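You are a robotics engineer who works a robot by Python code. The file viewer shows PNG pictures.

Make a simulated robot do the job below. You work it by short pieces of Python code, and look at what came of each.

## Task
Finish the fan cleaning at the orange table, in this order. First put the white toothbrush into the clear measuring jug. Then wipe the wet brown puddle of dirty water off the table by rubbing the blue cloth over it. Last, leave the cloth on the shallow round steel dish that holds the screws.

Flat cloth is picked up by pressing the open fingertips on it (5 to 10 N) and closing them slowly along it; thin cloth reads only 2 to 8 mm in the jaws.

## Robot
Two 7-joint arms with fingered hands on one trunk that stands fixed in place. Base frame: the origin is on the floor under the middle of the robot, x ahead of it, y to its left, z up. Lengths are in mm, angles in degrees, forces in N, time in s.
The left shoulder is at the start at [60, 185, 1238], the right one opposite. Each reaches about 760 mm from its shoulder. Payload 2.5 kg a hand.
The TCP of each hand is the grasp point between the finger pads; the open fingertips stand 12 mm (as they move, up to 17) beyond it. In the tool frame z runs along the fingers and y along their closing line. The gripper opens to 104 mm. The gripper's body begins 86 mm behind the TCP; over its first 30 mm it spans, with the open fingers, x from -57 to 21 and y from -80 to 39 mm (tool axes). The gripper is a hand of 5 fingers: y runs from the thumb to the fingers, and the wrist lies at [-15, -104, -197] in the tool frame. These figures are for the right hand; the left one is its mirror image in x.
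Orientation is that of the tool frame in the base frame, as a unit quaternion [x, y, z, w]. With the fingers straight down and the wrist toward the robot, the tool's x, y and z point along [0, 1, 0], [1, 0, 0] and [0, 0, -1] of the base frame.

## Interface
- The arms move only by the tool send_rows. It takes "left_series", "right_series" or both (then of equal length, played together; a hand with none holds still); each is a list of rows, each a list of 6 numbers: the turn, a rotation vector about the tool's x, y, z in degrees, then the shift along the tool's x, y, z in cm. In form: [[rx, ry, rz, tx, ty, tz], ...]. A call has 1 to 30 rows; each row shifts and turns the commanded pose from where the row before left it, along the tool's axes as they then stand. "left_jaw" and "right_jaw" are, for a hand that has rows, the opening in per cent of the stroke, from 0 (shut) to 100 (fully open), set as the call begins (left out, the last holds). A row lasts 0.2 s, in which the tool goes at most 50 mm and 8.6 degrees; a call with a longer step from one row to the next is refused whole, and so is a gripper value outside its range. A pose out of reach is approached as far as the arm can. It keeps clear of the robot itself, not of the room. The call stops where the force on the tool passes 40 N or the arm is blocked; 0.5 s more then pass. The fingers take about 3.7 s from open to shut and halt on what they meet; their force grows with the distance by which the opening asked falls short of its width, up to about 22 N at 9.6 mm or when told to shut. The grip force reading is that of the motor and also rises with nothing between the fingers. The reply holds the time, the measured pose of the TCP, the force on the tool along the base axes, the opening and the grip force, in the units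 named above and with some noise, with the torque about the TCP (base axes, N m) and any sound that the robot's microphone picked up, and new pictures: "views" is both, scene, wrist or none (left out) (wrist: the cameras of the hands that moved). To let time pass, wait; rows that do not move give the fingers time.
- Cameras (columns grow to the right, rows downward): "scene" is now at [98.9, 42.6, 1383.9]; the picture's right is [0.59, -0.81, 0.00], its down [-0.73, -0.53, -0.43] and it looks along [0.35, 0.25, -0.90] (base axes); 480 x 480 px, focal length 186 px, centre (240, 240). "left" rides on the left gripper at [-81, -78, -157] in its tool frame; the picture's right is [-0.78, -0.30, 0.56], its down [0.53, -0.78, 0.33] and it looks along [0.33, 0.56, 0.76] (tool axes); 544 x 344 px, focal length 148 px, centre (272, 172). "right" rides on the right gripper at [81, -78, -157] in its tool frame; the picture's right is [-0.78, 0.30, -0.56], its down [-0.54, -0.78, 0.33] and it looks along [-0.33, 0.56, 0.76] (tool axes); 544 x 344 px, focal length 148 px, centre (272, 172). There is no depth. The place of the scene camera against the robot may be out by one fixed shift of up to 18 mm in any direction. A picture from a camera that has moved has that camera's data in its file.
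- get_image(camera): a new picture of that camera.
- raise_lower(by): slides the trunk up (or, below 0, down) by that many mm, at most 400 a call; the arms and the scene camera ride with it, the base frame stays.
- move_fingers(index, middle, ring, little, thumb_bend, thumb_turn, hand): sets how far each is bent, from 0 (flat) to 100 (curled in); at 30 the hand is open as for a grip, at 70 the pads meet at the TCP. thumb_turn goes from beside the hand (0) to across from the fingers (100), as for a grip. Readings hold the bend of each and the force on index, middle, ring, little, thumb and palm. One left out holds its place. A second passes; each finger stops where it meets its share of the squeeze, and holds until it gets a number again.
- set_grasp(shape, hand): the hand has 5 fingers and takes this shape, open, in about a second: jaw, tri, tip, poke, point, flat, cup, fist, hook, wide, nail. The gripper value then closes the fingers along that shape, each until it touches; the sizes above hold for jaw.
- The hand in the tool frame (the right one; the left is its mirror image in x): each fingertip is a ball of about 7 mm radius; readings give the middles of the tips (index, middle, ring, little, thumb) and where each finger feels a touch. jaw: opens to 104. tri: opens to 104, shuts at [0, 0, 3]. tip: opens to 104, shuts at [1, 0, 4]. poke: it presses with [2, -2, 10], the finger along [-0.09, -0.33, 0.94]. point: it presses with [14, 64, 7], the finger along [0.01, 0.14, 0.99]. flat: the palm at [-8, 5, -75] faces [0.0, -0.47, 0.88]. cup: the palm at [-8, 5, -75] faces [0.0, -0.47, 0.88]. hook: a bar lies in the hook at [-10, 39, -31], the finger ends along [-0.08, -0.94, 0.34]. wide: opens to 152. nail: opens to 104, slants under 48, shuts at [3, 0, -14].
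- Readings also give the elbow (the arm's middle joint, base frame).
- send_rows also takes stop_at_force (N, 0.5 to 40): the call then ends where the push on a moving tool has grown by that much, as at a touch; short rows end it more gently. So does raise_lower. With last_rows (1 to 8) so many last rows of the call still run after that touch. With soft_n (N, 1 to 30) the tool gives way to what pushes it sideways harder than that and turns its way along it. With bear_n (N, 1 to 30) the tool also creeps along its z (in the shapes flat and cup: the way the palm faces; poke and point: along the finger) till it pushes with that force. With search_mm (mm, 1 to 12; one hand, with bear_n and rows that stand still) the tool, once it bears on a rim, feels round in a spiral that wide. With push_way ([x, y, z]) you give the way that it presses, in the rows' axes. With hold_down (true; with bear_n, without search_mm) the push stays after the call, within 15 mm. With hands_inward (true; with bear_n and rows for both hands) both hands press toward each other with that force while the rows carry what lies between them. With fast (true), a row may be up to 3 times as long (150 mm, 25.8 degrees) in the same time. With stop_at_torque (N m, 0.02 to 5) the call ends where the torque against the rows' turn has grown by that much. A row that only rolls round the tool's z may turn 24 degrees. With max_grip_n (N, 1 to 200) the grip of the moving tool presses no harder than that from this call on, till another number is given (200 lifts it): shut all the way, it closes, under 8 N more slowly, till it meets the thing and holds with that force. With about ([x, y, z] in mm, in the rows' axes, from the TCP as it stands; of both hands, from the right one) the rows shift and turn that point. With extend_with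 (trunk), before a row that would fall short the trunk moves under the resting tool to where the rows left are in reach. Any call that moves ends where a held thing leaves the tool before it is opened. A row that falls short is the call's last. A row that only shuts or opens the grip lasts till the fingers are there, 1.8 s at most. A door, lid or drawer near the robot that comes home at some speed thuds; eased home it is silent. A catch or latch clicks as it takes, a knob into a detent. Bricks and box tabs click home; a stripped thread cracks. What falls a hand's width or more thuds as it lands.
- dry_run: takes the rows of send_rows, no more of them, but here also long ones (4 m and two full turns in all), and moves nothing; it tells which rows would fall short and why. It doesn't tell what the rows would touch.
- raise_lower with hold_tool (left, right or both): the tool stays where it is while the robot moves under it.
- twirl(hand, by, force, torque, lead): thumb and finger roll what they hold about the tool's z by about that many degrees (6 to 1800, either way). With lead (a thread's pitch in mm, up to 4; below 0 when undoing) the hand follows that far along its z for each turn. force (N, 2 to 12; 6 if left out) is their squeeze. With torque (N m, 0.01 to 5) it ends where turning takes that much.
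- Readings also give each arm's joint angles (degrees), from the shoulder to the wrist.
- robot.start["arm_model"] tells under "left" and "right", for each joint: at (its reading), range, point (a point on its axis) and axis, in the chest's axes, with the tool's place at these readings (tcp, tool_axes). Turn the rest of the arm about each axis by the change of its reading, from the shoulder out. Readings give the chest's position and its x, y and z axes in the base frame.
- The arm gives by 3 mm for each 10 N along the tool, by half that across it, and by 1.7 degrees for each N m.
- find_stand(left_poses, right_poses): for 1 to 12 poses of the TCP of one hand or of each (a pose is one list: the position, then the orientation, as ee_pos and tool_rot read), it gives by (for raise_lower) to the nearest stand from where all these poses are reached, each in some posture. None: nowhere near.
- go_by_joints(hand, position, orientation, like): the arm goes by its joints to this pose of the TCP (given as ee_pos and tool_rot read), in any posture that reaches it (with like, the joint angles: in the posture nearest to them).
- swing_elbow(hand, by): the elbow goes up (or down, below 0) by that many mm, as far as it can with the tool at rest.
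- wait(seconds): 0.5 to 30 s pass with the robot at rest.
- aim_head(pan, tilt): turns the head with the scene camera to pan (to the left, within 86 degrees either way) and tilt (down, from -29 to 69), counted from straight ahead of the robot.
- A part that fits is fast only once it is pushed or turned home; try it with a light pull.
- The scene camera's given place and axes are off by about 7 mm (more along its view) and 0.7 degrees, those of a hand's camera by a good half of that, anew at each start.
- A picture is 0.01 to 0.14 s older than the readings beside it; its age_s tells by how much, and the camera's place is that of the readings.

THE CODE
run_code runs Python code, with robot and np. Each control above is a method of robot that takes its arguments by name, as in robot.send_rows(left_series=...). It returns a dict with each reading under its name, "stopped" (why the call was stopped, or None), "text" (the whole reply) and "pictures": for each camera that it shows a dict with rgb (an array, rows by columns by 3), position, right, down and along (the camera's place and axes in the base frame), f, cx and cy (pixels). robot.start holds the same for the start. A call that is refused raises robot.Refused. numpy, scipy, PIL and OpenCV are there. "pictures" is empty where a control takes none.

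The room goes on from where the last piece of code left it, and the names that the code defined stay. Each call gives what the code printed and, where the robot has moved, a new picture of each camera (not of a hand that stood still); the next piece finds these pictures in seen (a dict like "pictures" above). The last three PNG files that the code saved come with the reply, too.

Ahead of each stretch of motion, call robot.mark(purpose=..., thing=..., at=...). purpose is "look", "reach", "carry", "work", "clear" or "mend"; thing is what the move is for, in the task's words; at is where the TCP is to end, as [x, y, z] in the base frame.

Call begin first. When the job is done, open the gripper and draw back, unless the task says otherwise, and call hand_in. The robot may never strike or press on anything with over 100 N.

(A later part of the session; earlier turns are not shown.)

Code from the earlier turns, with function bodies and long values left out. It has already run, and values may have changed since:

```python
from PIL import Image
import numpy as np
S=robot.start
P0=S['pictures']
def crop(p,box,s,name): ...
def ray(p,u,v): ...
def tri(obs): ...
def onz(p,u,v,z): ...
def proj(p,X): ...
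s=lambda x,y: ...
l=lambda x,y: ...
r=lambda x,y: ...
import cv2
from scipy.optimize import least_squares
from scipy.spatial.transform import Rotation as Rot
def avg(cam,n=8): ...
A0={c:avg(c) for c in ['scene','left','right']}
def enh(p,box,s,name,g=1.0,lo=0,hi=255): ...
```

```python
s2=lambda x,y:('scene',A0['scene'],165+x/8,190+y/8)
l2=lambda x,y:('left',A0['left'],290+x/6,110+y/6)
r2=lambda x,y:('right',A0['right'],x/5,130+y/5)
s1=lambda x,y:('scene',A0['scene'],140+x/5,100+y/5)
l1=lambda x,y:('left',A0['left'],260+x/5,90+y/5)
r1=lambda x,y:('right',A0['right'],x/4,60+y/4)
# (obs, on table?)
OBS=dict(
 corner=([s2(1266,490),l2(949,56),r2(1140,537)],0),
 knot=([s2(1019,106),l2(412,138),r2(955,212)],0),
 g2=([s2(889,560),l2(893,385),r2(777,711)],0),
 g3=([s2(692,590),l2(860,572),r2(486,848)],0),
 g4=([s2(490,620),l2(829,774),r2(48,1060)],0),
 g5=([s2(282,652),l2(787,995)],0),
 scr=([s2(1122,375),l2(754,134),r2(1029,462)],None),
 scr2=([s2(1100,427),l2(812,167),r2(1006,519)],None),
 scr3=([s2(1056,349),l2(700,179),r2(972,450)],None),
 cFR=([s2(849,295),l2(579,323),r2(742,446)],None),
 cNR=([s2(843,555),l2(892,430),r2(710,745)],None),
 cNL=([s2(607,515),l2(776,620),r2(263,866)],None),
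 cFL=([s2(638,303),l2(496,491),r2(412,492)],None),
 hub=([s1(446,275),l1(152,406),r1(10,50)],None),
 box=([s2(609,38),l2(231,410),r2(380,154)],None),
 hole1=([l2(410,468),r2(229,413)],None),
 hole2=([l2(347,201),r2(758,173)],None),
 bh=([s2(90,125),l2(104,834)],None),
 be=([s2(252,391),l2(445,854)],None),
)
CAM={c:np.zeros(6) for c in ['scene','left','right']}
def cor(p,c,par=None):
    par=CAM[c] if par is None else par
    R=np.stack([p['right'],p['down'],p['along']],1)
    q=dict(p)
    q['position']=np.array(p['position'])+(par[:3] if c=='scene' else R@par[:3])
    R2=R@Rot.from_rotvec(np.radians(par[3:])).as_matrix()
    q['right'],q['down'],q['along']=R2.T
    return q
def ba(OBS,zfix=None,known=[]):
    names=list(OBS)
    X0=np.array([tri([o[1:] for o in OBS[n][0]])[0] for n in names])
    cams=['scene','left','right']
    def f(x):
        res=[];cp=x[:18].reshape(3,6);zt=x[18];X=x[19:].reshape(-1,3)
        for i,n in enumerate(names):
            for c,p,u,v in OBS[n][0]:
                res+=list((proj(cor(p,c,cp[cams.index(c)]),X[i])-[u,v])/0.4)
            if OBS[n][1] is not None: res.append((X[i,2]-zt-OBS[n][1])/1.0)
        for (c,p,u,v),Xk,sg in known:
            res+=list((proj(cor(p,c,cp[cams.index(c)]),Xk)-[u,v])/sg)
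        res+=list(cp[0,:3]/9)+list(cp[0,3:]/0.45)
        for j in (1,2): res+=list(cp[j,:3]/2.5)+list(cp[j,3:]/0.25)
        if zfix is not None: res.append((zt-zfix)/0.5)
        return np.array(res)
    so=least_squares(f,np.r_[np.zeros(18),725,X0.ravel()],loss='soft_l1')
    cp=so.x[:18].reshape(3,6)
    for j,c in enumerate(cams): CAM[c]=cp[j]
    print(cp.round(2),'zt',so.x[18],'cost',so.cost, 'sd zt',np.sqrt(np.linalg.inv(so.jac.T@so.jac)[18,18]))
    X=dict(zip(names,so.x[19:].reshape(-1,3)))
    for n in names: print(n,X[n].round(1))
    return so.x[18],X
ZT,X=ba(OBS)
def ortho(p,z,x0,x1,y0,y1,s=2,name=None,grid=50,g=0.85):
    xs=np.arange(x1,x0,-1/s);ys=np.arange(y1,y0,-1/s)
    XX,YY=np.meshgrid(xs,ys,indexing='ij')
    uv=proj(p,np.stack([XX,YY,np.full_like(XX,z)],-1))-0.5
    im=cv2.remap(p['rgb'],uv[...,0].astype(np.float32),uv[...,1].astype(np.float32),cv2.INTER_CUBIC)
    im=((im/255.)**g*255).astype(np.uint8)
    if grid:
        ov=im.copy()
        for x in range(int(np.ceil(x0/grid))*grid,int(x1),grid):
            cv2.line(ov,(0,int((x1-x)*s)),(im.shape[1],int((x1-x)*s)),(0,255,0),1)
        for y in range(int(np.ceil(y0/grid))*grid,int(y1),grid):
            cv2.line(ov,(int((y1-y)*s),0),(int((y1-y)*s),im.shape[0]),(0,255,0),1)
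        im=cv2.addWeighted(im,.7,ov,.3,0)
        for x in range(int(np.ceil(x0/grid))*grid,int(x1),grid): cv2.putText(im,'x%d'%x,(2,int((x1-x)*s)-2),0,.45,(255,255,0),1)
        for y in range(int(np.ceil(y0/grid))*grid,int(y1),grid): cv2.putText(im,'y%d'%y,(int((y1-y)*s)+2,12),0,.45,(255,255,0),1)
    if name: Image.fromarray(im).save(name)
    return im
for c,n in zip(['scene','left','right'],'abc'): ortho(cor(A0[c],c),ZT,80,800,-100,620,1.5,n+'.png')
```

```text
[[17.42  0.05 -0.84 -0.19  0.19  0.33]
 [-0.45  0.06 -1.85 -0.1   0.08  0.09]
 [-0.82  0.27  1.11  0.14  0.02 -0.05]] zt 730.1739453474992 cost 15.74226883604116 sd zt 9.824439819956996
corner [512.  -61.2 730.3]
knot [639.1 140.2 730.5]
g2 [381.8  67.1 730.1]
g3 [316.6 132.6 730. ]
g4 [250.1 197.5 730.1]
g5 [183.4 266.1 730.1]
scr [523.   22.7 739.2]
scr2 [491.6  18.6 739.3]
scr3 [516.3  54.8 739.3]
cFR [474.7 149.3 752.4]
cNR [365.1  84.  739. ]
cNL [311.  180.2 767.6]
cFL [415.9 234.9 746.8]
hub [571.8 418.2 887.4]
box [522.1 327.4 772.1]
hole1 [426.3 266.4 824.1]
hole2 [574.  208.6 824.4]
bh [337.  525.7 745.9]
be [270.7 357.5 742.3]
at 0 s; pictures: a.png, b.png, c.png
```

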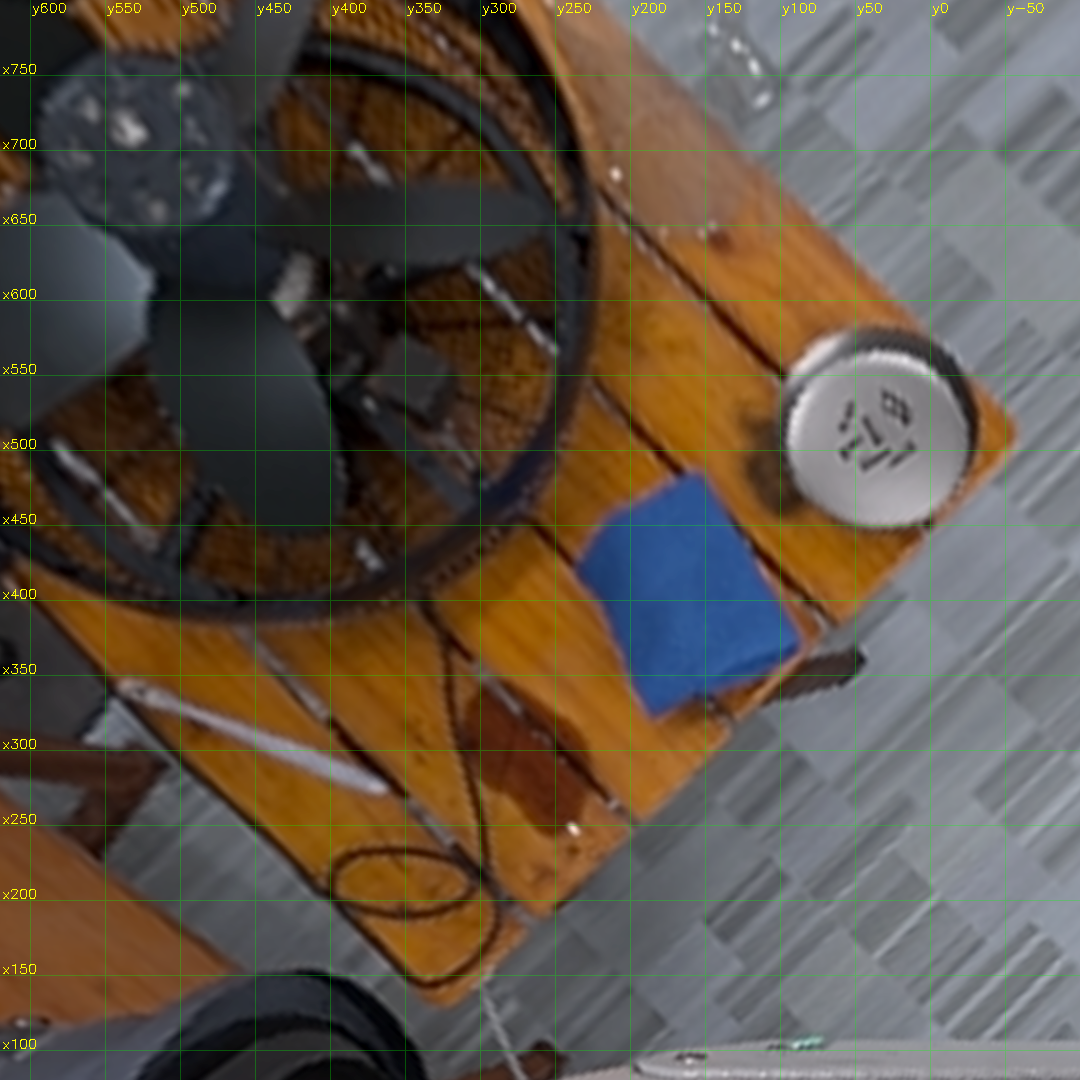

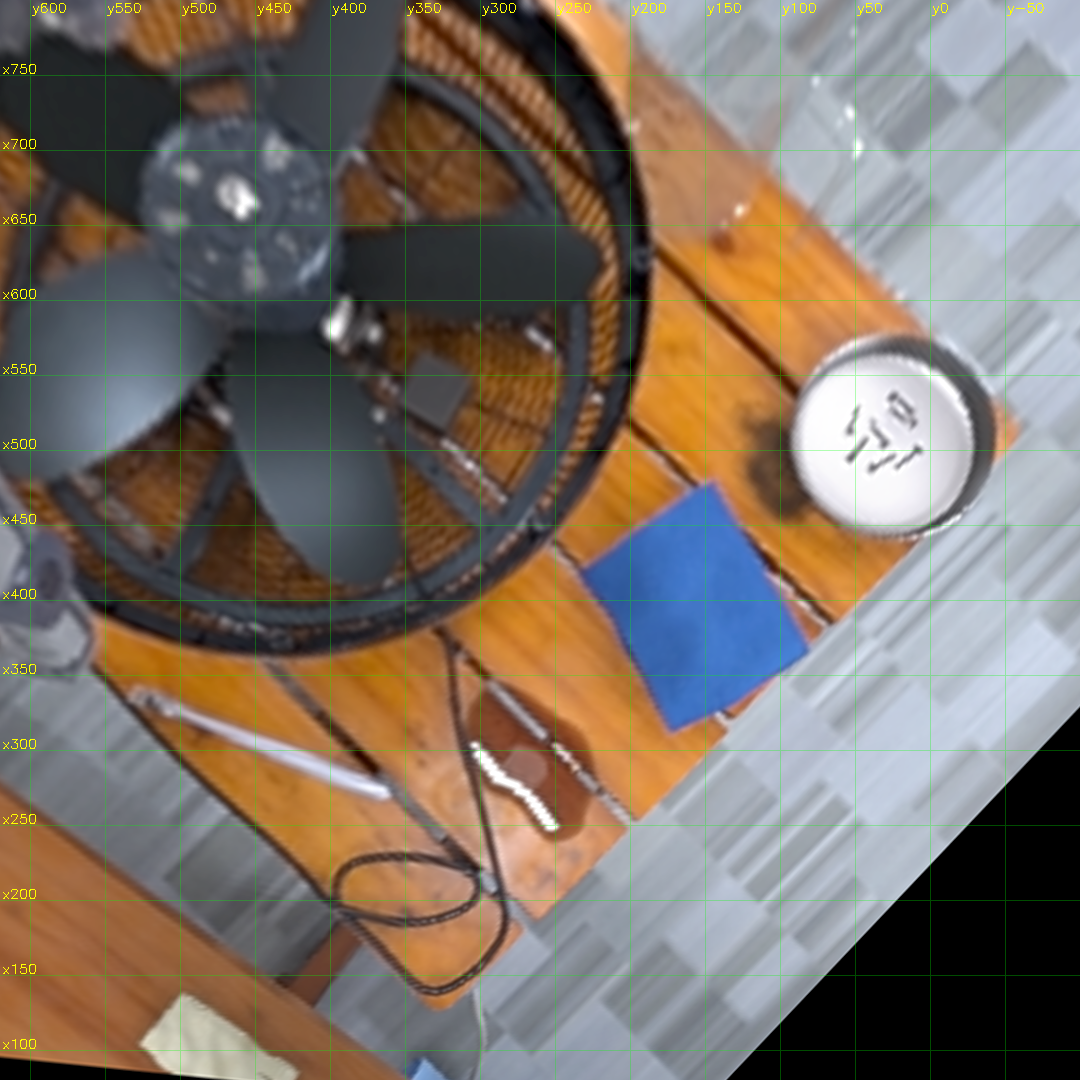

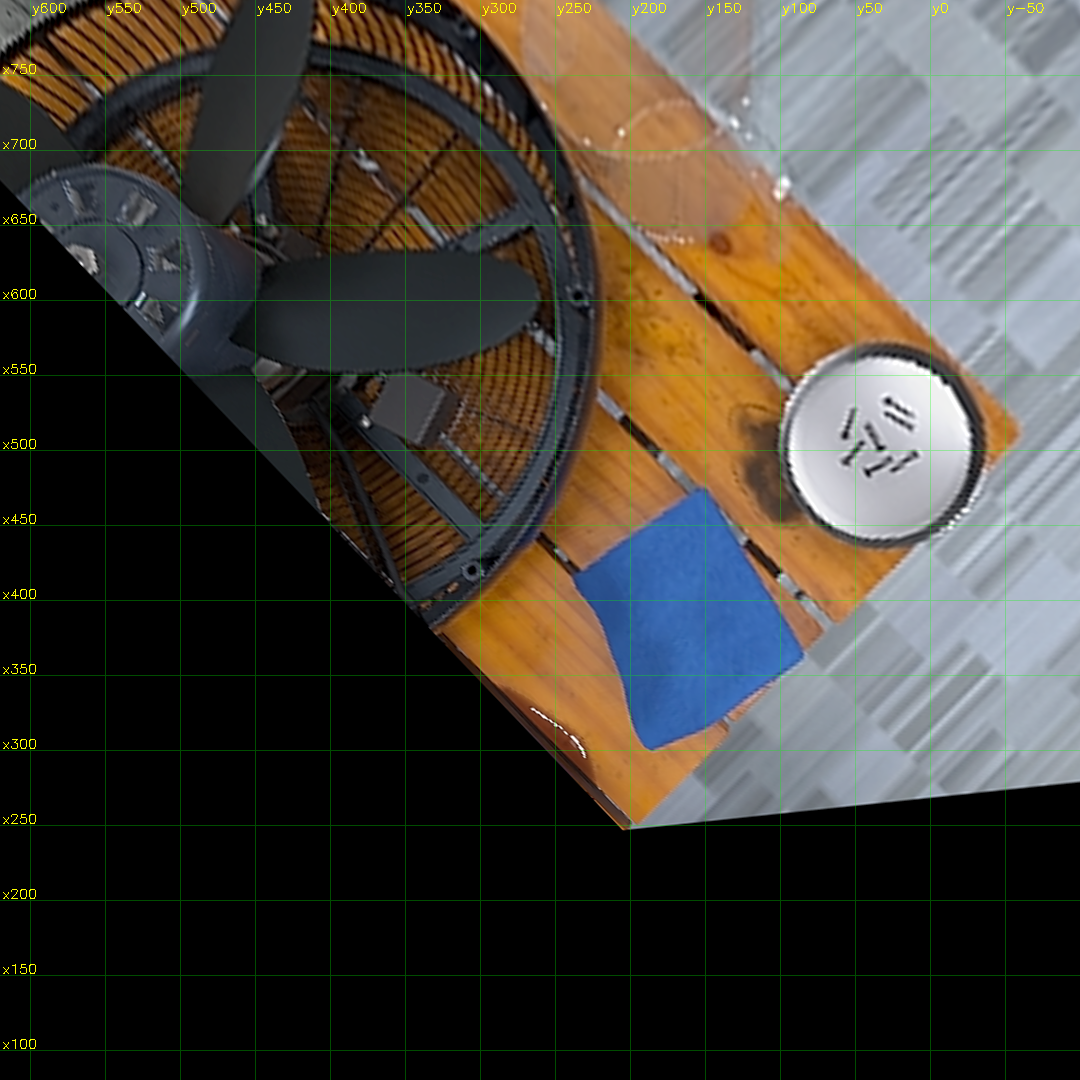

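```python
C0={c:cor(A0[c],c) for c in A0}
rj=lambda x,y:(160+x/11,100+y/11)
sj=lambda x,y:(265+x/12,140+y/12)
lj=lambda x,y:(310+x/12,90+y/12)
base=[rj(*q) for q in [(280,490),(340,487),(400,497),(455,533),(185,680),(220,718),(260,742),(380,775),(440,765)]]
def circ(P):
    P=np.array(P)[:,:2];so=least_squares(lambda x:np.linalg.norm(P-x[:2],axis=1)-x[2],np.r_[P.mean(0),50]);return so.x.round(1),so.fun.round(1)
print('base',circ([onz(C0['right'],u,v,ZT+3) for u,v in base]))
rimr=[rj(*q) for q in [(149,346),(192,457),(270,540),(370,595),(470,612),(566,600),(690,450),(666,346),(580,255),(462,175),(175,260)]]
rims=[sj(*q) for q in [(270,354),(306,258),(426,210),(558,258),(632,380),(594,462),(498,508)]]
riml=[lj(*q) for q in [(582,126),(570,222),(440,52),(530,70)]]
for z in (850,860,870,880,890):
    print(z,circ([onz(C0['right'],u,v,z) for u,v in rimr])[0],circ([onz(C0['scene'],u,v,z) for u,v in rims])[0],[onz(C0['left'],u,v,z)[:2] for u,v in riml])
ST=dict(S)
def upd(r):
    ST.update({k:v for k,v in r.items() if k!='pictures'});return r
def pose(h='left'): return np.array(ST[h+'_ee_pos'],float),Rot.from_quat(ST[h+'_tool_rot'])
R0=Rot.from_matrix(np.array([[0,1,0],[1,0,0],[0,0,-1.]]).T)
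def ori(yaw=0,ty=0,tx=0):
    return Rot.from_euler('z',yaw,degrees=True)*R0*Rot.from_euler('y',ty,degrees=True)*Rot.from_euler('x',tx,degrees=True)
from scipy.spatial.transform import Slerp
from scipy.interpolate import PchipInterpolator
def path(wps,start=None,h='left',v=35,w=7,ease=True,lin=False):
    p0,r0=start or pose(h)
    P=np.array([p0]+[np.array(a,float) for a,b in wps]);Rs=[r0]
    for a,b in wps: Rs.append(b if b is not None else Rs[-1])
    d=[max(np.linalg.norm(P[i+1]-P[i])/v,np.degrees((Rs[i].inv()*Rs[i+1]).magnitude())/w,1e-3) for i in range(len(wps))]
    T=np.r_[0,np.cumsum(d)]
    n=int(np.ceil(T[-1]))+(2 if ease else 0)
    wt=np.ones(n)
    if ease and n>=4: wt[0]=wt[-1]=.33;wt[1]=wt[-2]=.7
    t=np.clip(np.r_[0,np.cumsum(wt)]/wt.sum()*T[-1],0,T[-1])
    Ps=np.stack([np.interp(t,T,P[:,k]) for k in range(3)],1) if lin else PchipInterpolator(T,P)(t)
    return Ps,Slerp(T,Rot.concatenate(Rs))(t)
def rows(Ps,Rs):
    return [[float(a) for a in np.r_[np.degrees((Rs[i].inv()*Rs[i+1]).as_rotvec()),Rs[i].inv().apply(Ps[i+1]-Ps[i])/10]] for i in range(len(Ps)-1)]
def show(r,h='left'):
    print({k.replace(h+'_',''):v for k,v in r.items() if (k.startswith(h) or k in('stopped','time_s','chest position') or 'sound' in k)})
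for ty in (0,25):
    rr=rows(*path([([283,388,850],ori(-21.5,ty))]))
    print(ori(-21.5,ty).as_matrix().T.round(2),len(rr),robot.dry_run(left_series=rr)['text'])
```

```text
base (array([684.5, 165.2,  47. ]), array([ 0.7,  0. ,  0.7, -1.6,  0.6, -0.3, -1.5,  0.2,  1.2]))
850 [698.6 169.3  61.3] [708.5 168.4  60.7] [array([681.4, 100.3]), array([655.5, 120.4]), array([738.1, 108.9]), array([710.5,  97.6])]
860 [692.1 167.4  59.7] [697.5 166.1  59.5] [array([673.3, 104.3]), array([647.9, 124.1]), array([728.8, 112.8]), array([701.7, 101.7])]
870 [685.7 165.5  58.1] [686.4 163.7  58.4] [array([665.1, 108.4]), array([640.2, 127.7]), array([719.4, 116.7]), array([692.9, 105.9])]
880 [679.3 163.5  56.5] [675.3 161.3  57.3] [array([657. , 112.5]), array([632.6, 131.4]), array([710. , 120.6]), array([684.1, 110. ])]
890 [672.9 161.7  54.9] [664.1 159.   56.2] [array([648.8, 116.6]), array([625., 135.]), array([700.7, 124.5]), array([675.4, 114.1])]
[[ 0.37  0.93  0.  ]
 [ 0.93 -0.37  0.  ]
 [ 0.    0.   -1.  ]] 12 every row is in reach
left fingertips at the last pose, as now bent (base frame): [[334.0, 360.0, 848.0], [342.0, 376.0, 847.0], [349.0, 391.0, 851.0], [351.0, 406.0, 870.0], [228.0, 409.0, 849.0]]
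[[ 0.33  0.84  0.42]
 [ 0.93 -0.37 -0.  ]
 [ 0.15  0.39 -0.91]] 12 every row is in reach
left fingertips at the last pose, as now bent (base frame): [[335.0, 362.0, 845.0], [342.0, 377.0, 852.0], [348.0, 389.0, 863.0], [347.0, 395.0, 886.0], [228.0, 410.0, 849.0]]
at 0 s; pictures: scene
```

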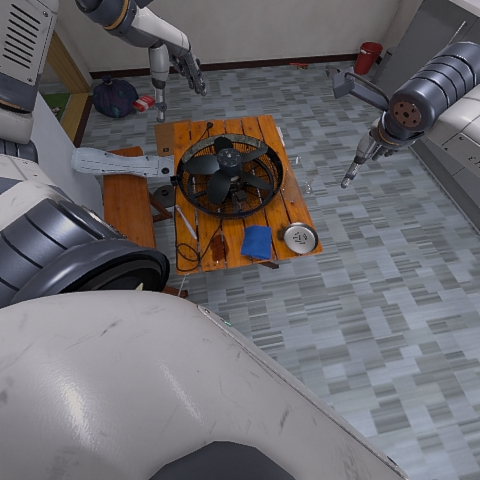

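```python
AM=S['arm_model']
def fk(q,h='left',chest=None):
    m=AM[h];R=np.eye(3);t=np.zeros(3);pts=[]
    for i in range(7):
        p=np.array(m['point'][i]);a=np.array(m['axis'][i]);a=a/np.linalg.norm(a)
        pts.append(R@p+t)
        Ri=Rot.from_rotvec(a*np.radians(q[i]-m['at'][i])).as_matrix()
        t=t+R@(p-Ri@p);R=R@Ri
    c=np.array(ST['chest position'] if chest is None else chest)
    return R@np.array(m['tcp'])+t+c,Rot.from_matrix(R@np.array(m['tool_axes']).T),np.array(pts)+c
def longrows(wps,h='left'):
    p,r=pose(h);return rows(np.array([p]+[a for a,b in wps],float),Rot.concatenate([r]+[b for a,b in wps]))
route=[([283,388,850],ori(-21.5)),([283,388,741],ori(-21.5)),([283,380,900],ori(-21.5)),([450,250,1040],ori(10,-35)),([685,165,1050],ori(45,-70)),([685,165,915],ori(45,-70)),([685,165,1000],ori(45,-70)),([390,160,850],ori(0)),([390,160,745],ori(0)),([290,270,745],ori(0)),([505,33,800],ori(-30))]
print(robot.dry_run(left_series=longrows(route))['text'])
enh(A0['scene'],(70,0,230,130),6,'a.png')
enh(A0['scene'],(310,40,480,200),6,'b.png')
```

```text
every row is in reach
left fingertips at the last pose, as now bent (base frame): [[552.0, -2.0, 798.0], [561.0, 12.0, 797.0], [571.0, 27.0, 801.0], [575.0, 41.0, 820.0], [454.0, 62.0, 799.0]]
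at 0 s; pictures: scene, a.png, b.png
```

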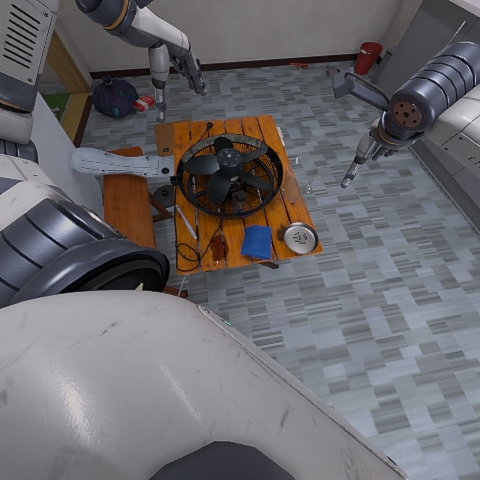

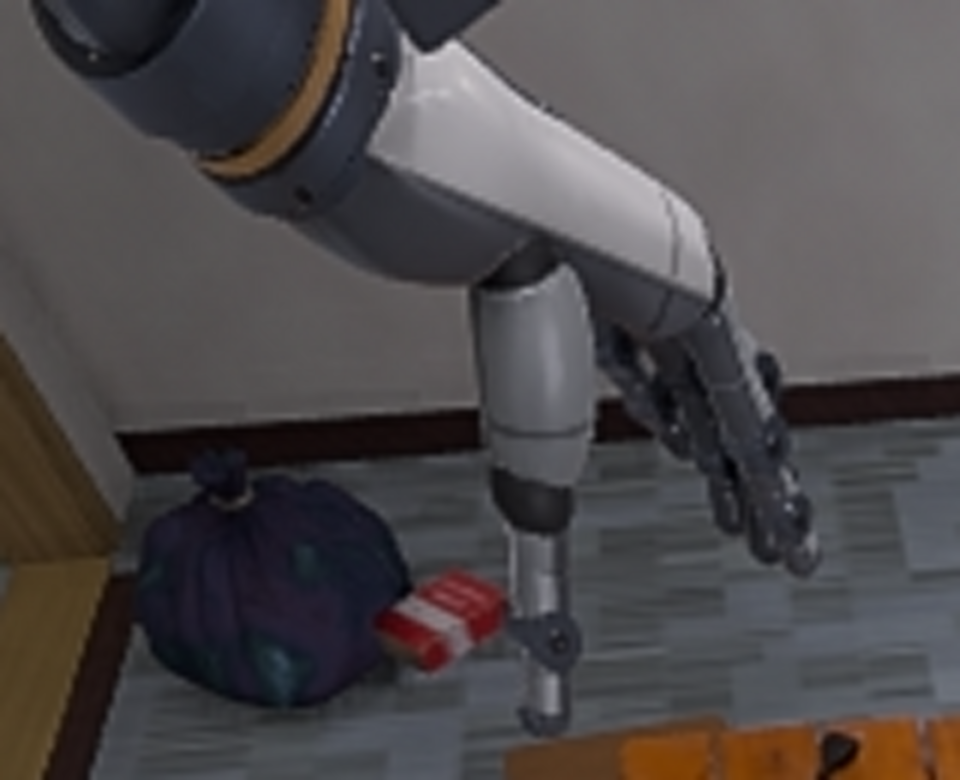

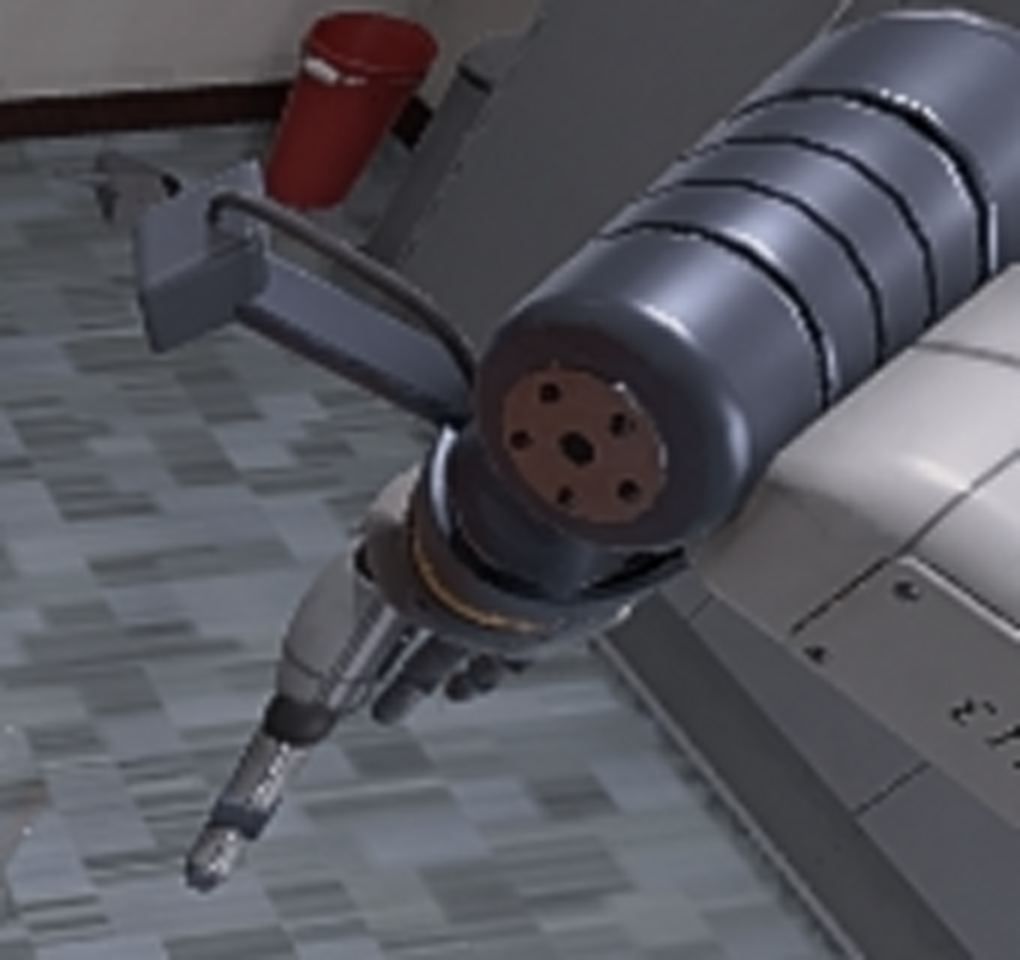

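```python
def go(wps,h='left',jaw=None,v=35,w=7,ease=True,lin=False,start=None,tail=0,**kw):
    rr=rows(*path(wps,start=start,h=h,v=v,w=w,ease=ease,lin=lin))+[[0.]*6]*tail
    a={h+'_series':rr}
    if jaw is not None:a[h+'_jaw']=jaw
    r=upd(robot.send_rows(**a,**kw));show(r,h)
    if wps[-1][1] is not None: print('rot err',np.degrees((pose(h)[1].inv()*wps[-1][1]).magnitude()).round(2))
    return r
robot.mark(purpose='reach',thing='white toothbrush',at=[282,385,745])
r=upd(robot.set_grasp(shape='tip',hand='left'));print(r['text'])
RG=ori(-21.5,22)
r=go([([270,378,850],RG)],jaw=28,v=40)
```

```text
time_s: 0.9
left_ee_pos: [374.8, 375.4, 1164.2]
left_tool_rot: [0.707, 0.707, 0.0, 0.0]
left_contact_force: [0.0, 0.1, 0.0]
left_moment: [0.03, 0.0, -0.06]
left_gripper_width: 103.1
left_gripper_force: 0.1
left_shape: tip
left_bend: [31.0, 90.0, 93.0, 92.0, 30.0, 97.0]
left_finger forces: [0.1, 0.0, 0.0, 0.0, 0.0, 0.0]
left_fingertips: [[-0.2, 57.9, 3.0], [8.8, -3.0, -43.0], [25.2, -7.0, -52.0], [36.9, -7.8, -55.9], [0.1, -59.0, 2.2]]
left_joint angles: [2.1, 78.7, 35.7, 115.0, 81.7, -94.1, 18.2]
left_elbow: [79.0, 452.8, 1196.0]
right_ee_pos: [531.8, 15.6, 1074.9]
right_tool_rot: [0.707, 0.707, 0.0, 0.0]
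right_contact_force: [0.8, 0.8, 0.3]
right_moment: [0.02, 0.01, -0.01]
right_gripper_width: 103.7
right_gripper_force: 0.1
right_shape: jaw
right_bend: [30.0, 30.0, 30.0, 30.0, 30.0, 97.0]
right_finger forces: [0.0, 0.0, 0.0, 0.0, 0.0, 0.0]
right_fingertips: [[6.0, 57.9, 3.9], [-10.9, 59.1, 3.9], [-28.3, 59.9, 0.1], [-43.1, 57.1, -19.5], [-0.2, -58.7, 2.0]]
right_joint angles: [90.9, 15.6, -83.9, 87.0, -124.5, 84.2, -108.8]
right_elbow: [325.8, -239.7, 1242.7]
trunk travel left (down, up): [-633.0, 307.0]
chest position: [0.5, 0.6, 1237.5]
chest axes: [[1.0, 0.0, 0.0], [0.0, 1.0, 0.0], [0.0, 0.0, 1.0]]
head pan, tilt: [35.9, 64.4]
{'stopped': None, 'time_s': 3.6, 'ee_pos': [271.4, 376.3, 851.5], 'tool_rot': [0.812, 0.552, 0.158, -0.106], 'contact_force': [0.0, -0.2, -0.1], 'moment': [0.0, 0.0, 0.01], 'gripper_width': 30.2, 'gripper_force': 0.1, 'shape': 'tip', 'bend': [59.0, 93.0, 95.0, 96.0, 58.0, 100.0], 'finger forces': [0.0, 0.1, 0.0, 0.0, 0.0, 0.0], 'fingertips': [[0.0, 20.4, 4.6], [9.0, -3.7, -46.6], [25.4, -6.2, -55.3], [37.2, -7.5, -62.2], [0.2, -23.2, 2.6]], 'joint angles': [-42.7, 18.9, 34.3, 125.2, 43.6, -51.4, -46.2], 'elbow': [-99.2, 281.4, 1041.2], "left joints allow a turn about the tool's z of": [250.0, -20.0], 'chest position': [0.5, 0.6, 1237.6]}
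rot err 0.18
at 4 s; pictures: scene, left
```

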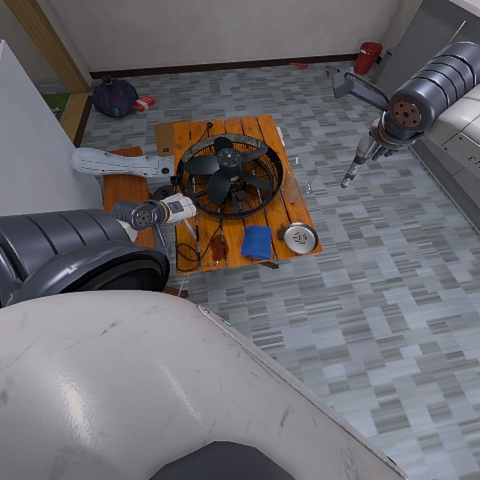

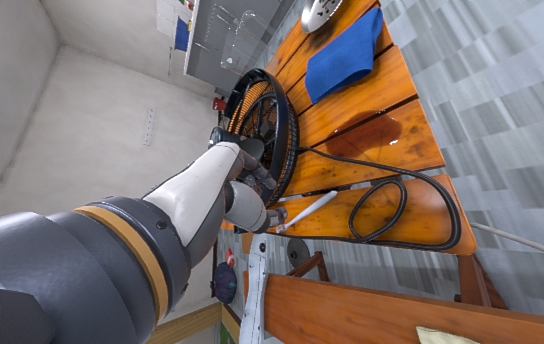

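```python
A1={'left':avg('left')}
rr=rows(*path([([270,378,850],RG)],start=(np.array([374.8,375.4,1164.2]),R0),v=40))
for fr in (0,.5,1):
    p=np.array([374.8,375.4,1164.2]);R=R0
    for q in rr:
        q=np.array(q);p=p+(R*Rot.from_rotvec(np.radians(q[:3]*fr))).apply(q[3:]*10);R=R*Rot.from_rotvec(np.radians(q[:3]))
    print(fr,p.round(1))
print(robot.get_image(camera='left')['text'][:300])
print(A1['left']['position'],pose()[0]+pose()[1].apply([-81,-78,-157]))
enh(A1['left'],(265,90,485,265),6,'a.png')
enh(A1['left'],(210,0,430,130),6,'b.png')
enh(A1['left'],(268,180,348,245),14,'c.png')
```

```text
0 [270. 378. 850.]
0.5 [271.3 385.9 849.8]
1 [272.7 393.7 849.7]
taken
[148.3 280.3 965. ] [149.36858379 280.74485768 966.70220585]
at 4 s; pictures: a.png, b.png, c.png
```

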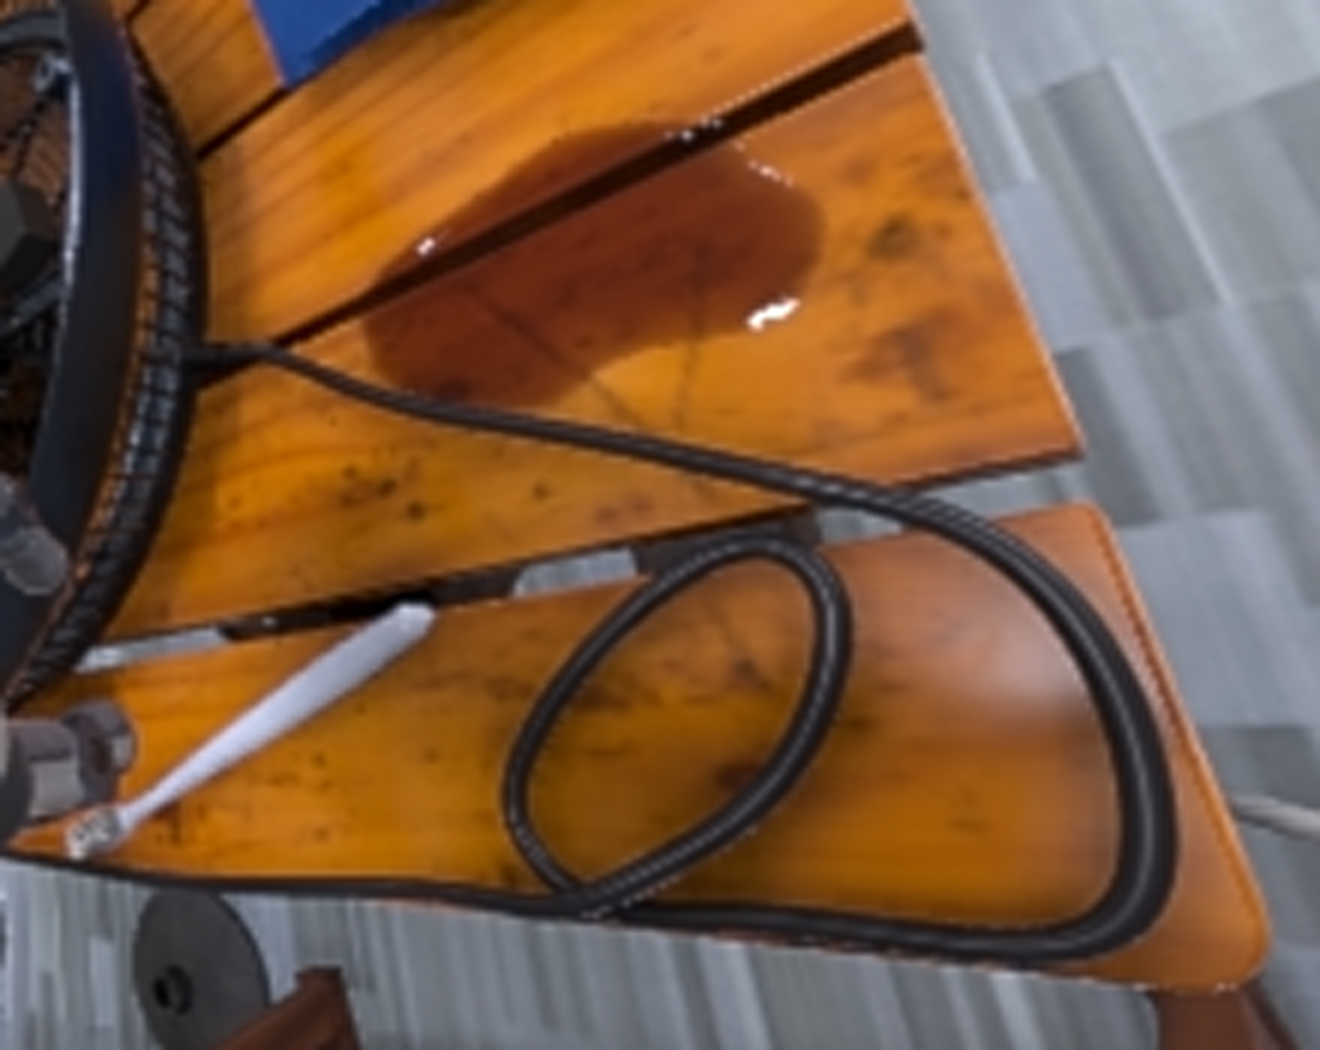

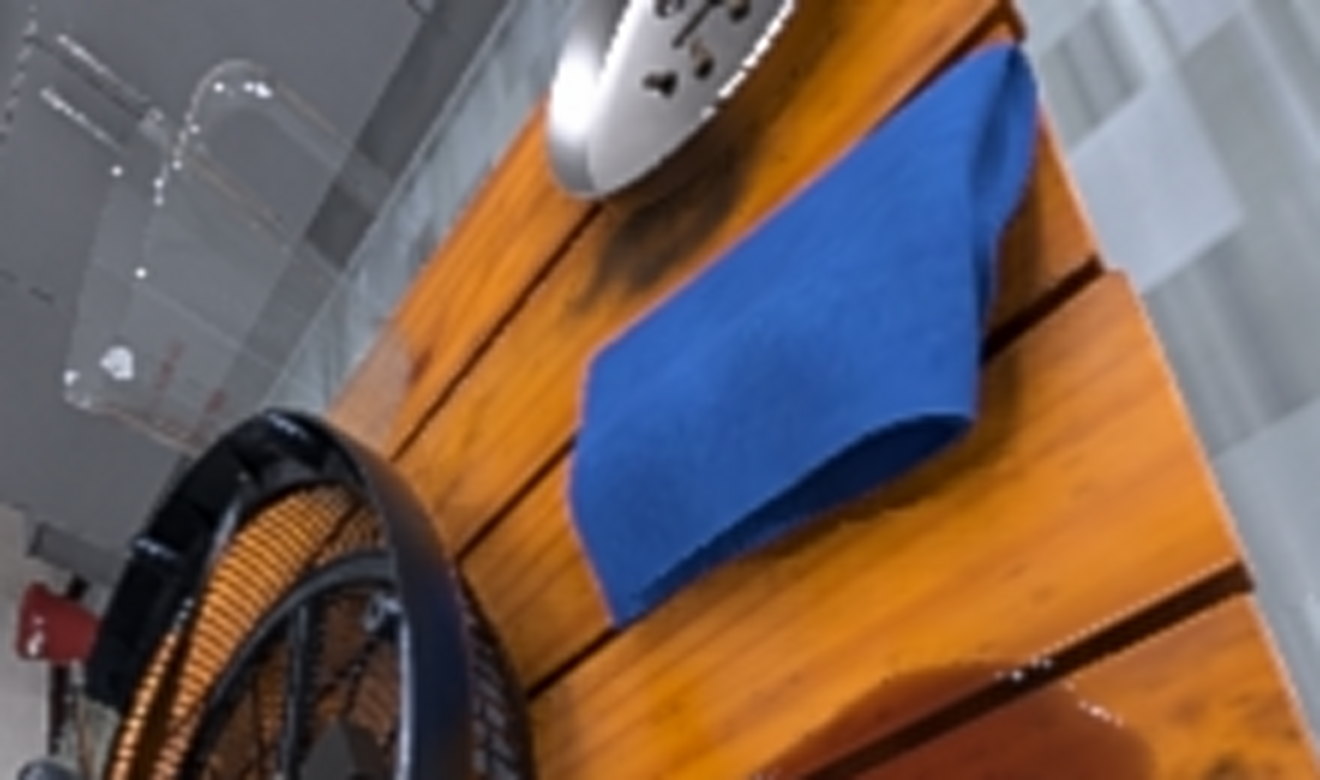

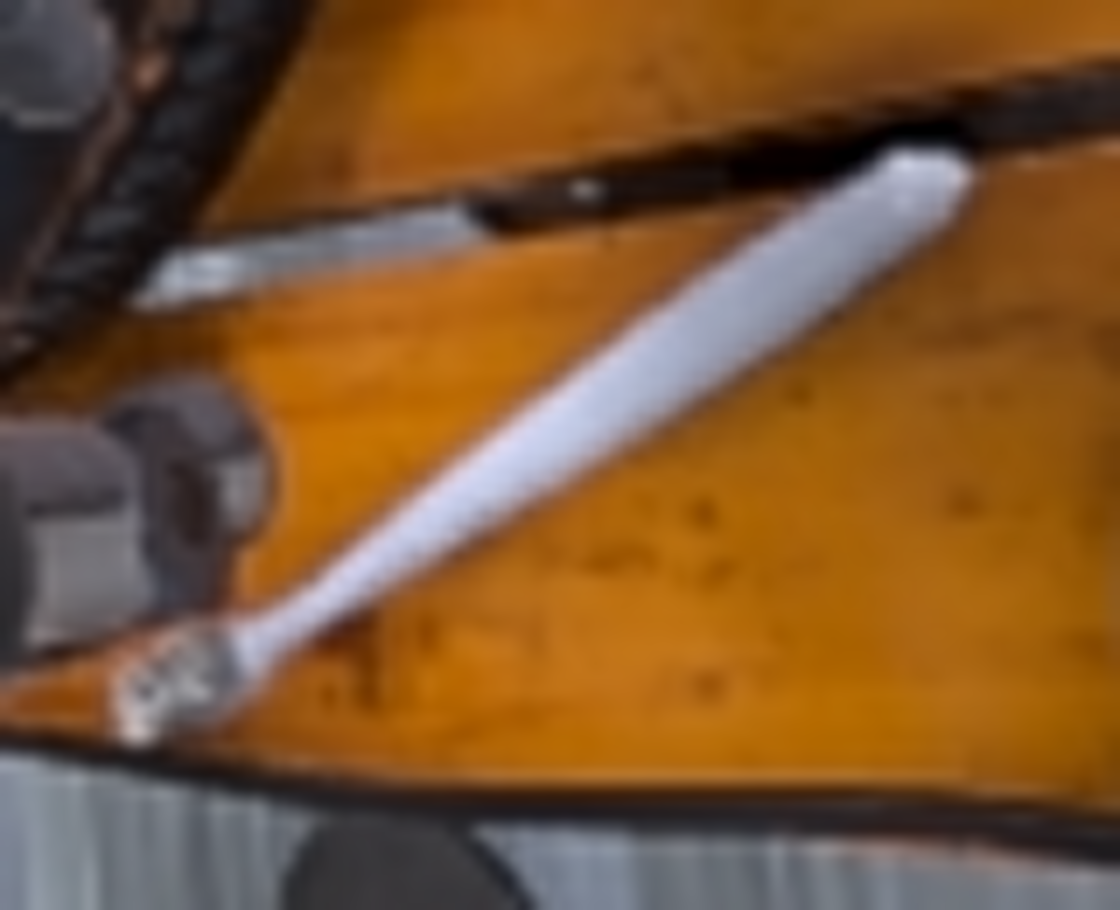

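```python
a1=lambda x,y:('left',A1['left'],265+x/6,90+y/6)
b1=lambda x,y:('left',A1['left'],210+x/6,y/6)
c1=lambda x,y:('left',A1['left'],268+x/14,180+y/14)
OBS['g5'][0].append(a1(1092,478))
OBS['g4'][0].append(a1(914,36))
OBS['g3'][0].append(b1(1110,258))
OBS['g2'][0].append(b1(1012,8))
OBS['knot'][0].append(b1(420,364))
OBS['cFR'][0].append(b1(592,358))
OBS['cNR'][0].append(b1(1017,42))
OBS['cNL'][0].append(b1(975,420))
OBS['cFL'][0].append(b1(617,630))
OBS['be'][0].append(c1(955,158))
OBS['bh'][0].append(c1(122,735))
OBS['kn2']=([a1(893,238),l2(772,866),s2(403,600)],0)
OBS['kn3']=([a1(740,778),l2(574,1022),s2(160,528)],0)
OBS['kn4']=([a1(416,509),l2(440,789),s2(318,377)],0)
ZT,X=ba(OBS)
ims=[ortho(cor(p,c),ZT+6,230,370,330,560,4,grid=20) for p,c in [(A1['left'],'left'),(A0['left'],'left')]]
Image.fromarray(np.vstack(ims)).save('a.png')
ortho(cor(A1['left'],'left'),ZT,120,500,50,450,2.6,'b.png',grid=50)
```

```text
[[ 8.09 -5.06 -0.28 -0.2   0.23  0.13]
 [-1.2   3.54 -1.68 -0.22  0.18  0.02]
 [-0.45  1.27  5.12  0.04  0.13 -0.18]] zt 714.7627095081458 cost 49.6311064720578 sd zt 3.125555684885205
corner [514.5 -68.6 714.7]
knot [644.  136.9 715.1]
g2 [380.7  62.3 714.4]
g3 [314.3 129.5 714.8]
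g4 [246.4 196.3 714.8]
g5 [176.8 266.8 714.5]
scr [526.2  16.9 721.6]
scr2 [493.9  12.7 721.7]
scr3 [519.4  49.9 721.5]
cFR [477.7 148.6 732.2]
cNR [364.1  80.  724.3]
cNL [305.7 179.  744.5]
cFL [415.5 236.9 721.9]
hub [576.8 425.1 872. ]
box [525.2 330.6 754.2]
hole1 [426.7 267.7 808.9]
hole2 [578.6 208.4 808.8]
bh [333.5 534.1 729. ]
be [266.  361.2 722.2]
kn2 [226.7 235.7 715.3]
kn3 [187.3 351.2 715. ]
kn4 [291.8 342.3 714.3]
at 4 s; pictures: a.png, b.png
```

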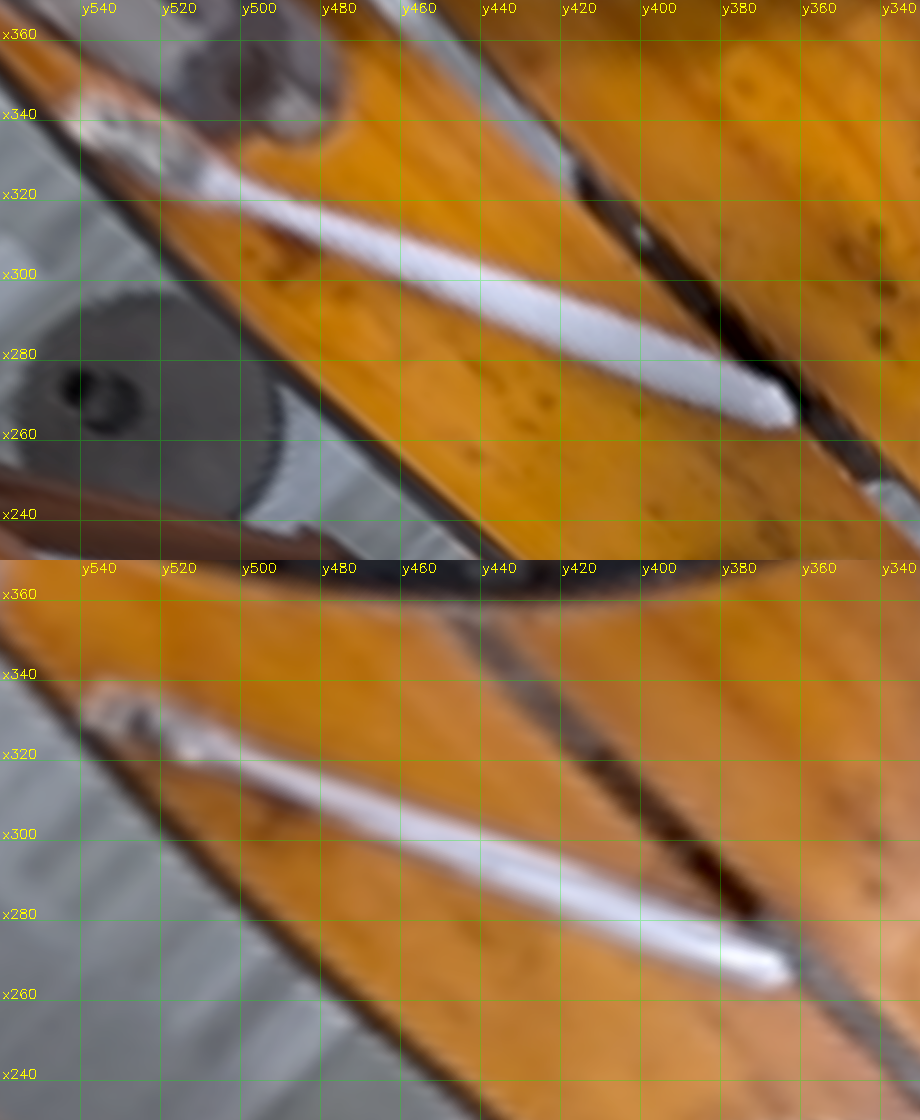

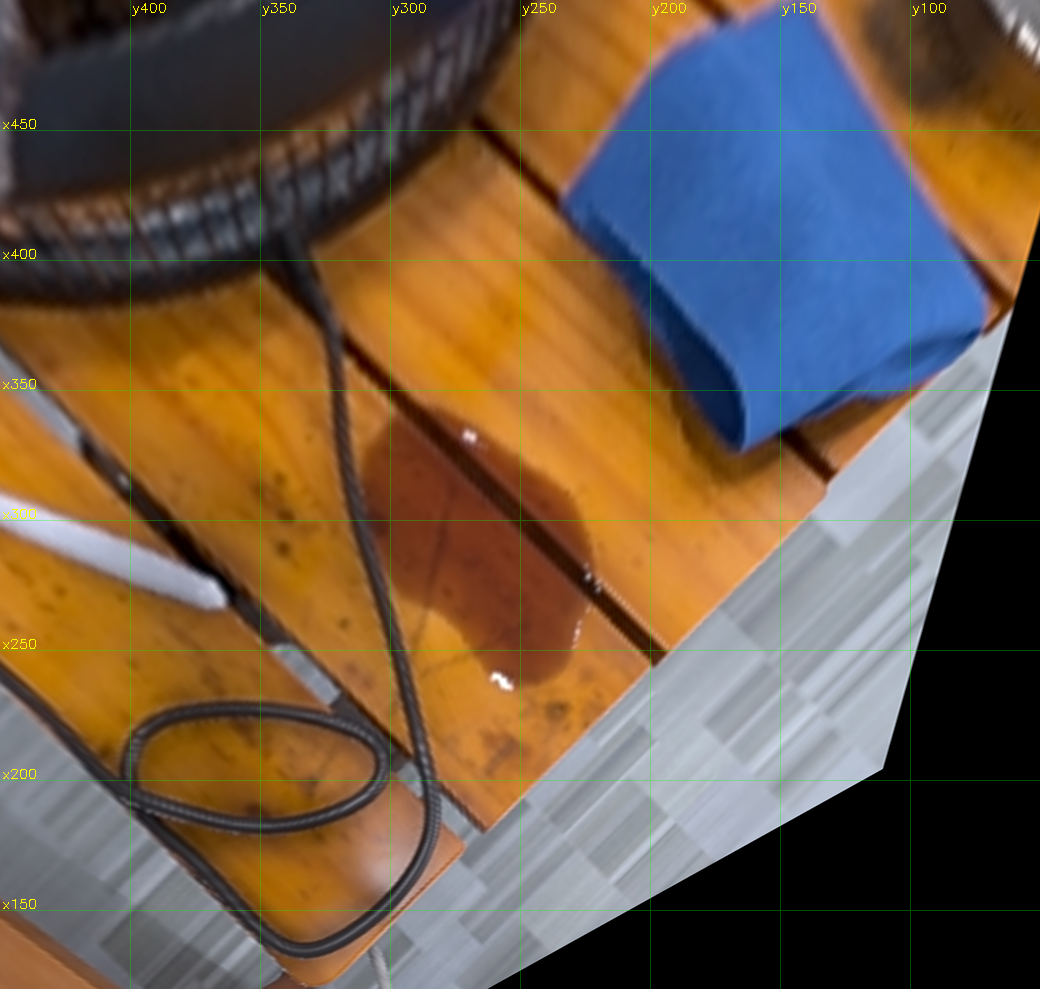

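```python
robot.mark(purpose='reach',thing='white toothbrush',at=[278,393,726])
r=go([([277.5,392.5,755],RG)],jaw=24,v=28)
A2={'left':avg('left')}
def tips(h='left'):
    p,R=pose(h);return p+R.apply(ST[h+'_fingertips'])
def over(p,box,s,name,pts=[],g=0.8):
    a=p['rgb'][box[1]:box[3],box[0]:box[2]].astype(np.float32)
    a=(np.clip(cv2.resize(a,None,fx=s,fy=s,interpolation=cv2.INTER_CUBIC)/255,0,1)**g*255).astype(np.uint8)
    for cam,Q,rad,col in pts:
        for q in np.atleast_2d(Q):
            uv=(proj(cam,q)-box[:2])*s
            rp=max(2,int(rad*cam['f']/((q-cam['position'])@cam['along'])*s))
            cv2.circle(a,(int(uv[0]),int(uv[1])),rp,col,1)
    Image.fromarray(a).save(name)
cl=cor(A2['left'],'left')
over(A2['left'],(235,150,335,260),10,'a.png',[(A2['left'],tips()[[0,4]],7,(255,0,0)),(cl,tips()[[0,4]],7,(0,255,0)),(cl,[X['be'],X['bh'],X['kn4'],[278,394,721]],0,(0,0,255))])
enh(A2['left'],(235,0,544,344),3,'b.png')
ortho(cl,ZT+6,230,370,330,560,4,'c.png',grid=20)
print(tips().round(1))
```

```text
{'stopped': None, 'time_s': 5.3, 'ee_pos': [276.3, 394.4, 754.4], 'tool_rot': [0.813, 0.551, 0.157, -0.107], 'contact_force': [-0.2, -0.9, 0.1], 'moment': [0.01, -0.04, -0.02], 'gripper_width': 22.9, 'gripper_force': 0.1, 'shape': 'tip', 'bend': [60.0, 93.0, 95.0, 96.0, 61.0, 100.0], 'finger forces': [0.0, 0.1, 0.1, 0.1, 0.0, 0.1], 'fingertips': [[0.1, 19.4, 3.7], [9.0, -3.7, -46.6], [25.4, -6.2, -55.3], [36.2, -7.7, -61.6], [-0.1, -19.6, 3.7]], 'joint angles': [-36.7, 20.8, 24.5, 101.9, 48.1, -34.5, -57.7], 'elbow': [-74.0, 286.2, 1027.4], "left joints allow a turn about the tool's z of": [250.0, -20.0], 'chest position': [0.5, 0.6, 1237.6]}
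rot err 0.26
[[294.9 388.6 751. ]
 [269.6 387.4 801. ]
 [271.7 399.4 815.2]
 [273.1 407.1 825.1]
 [258.6 402.9 750.9]]
at 5 s; pictures: scene, left, a.png, b.png, c.png
```

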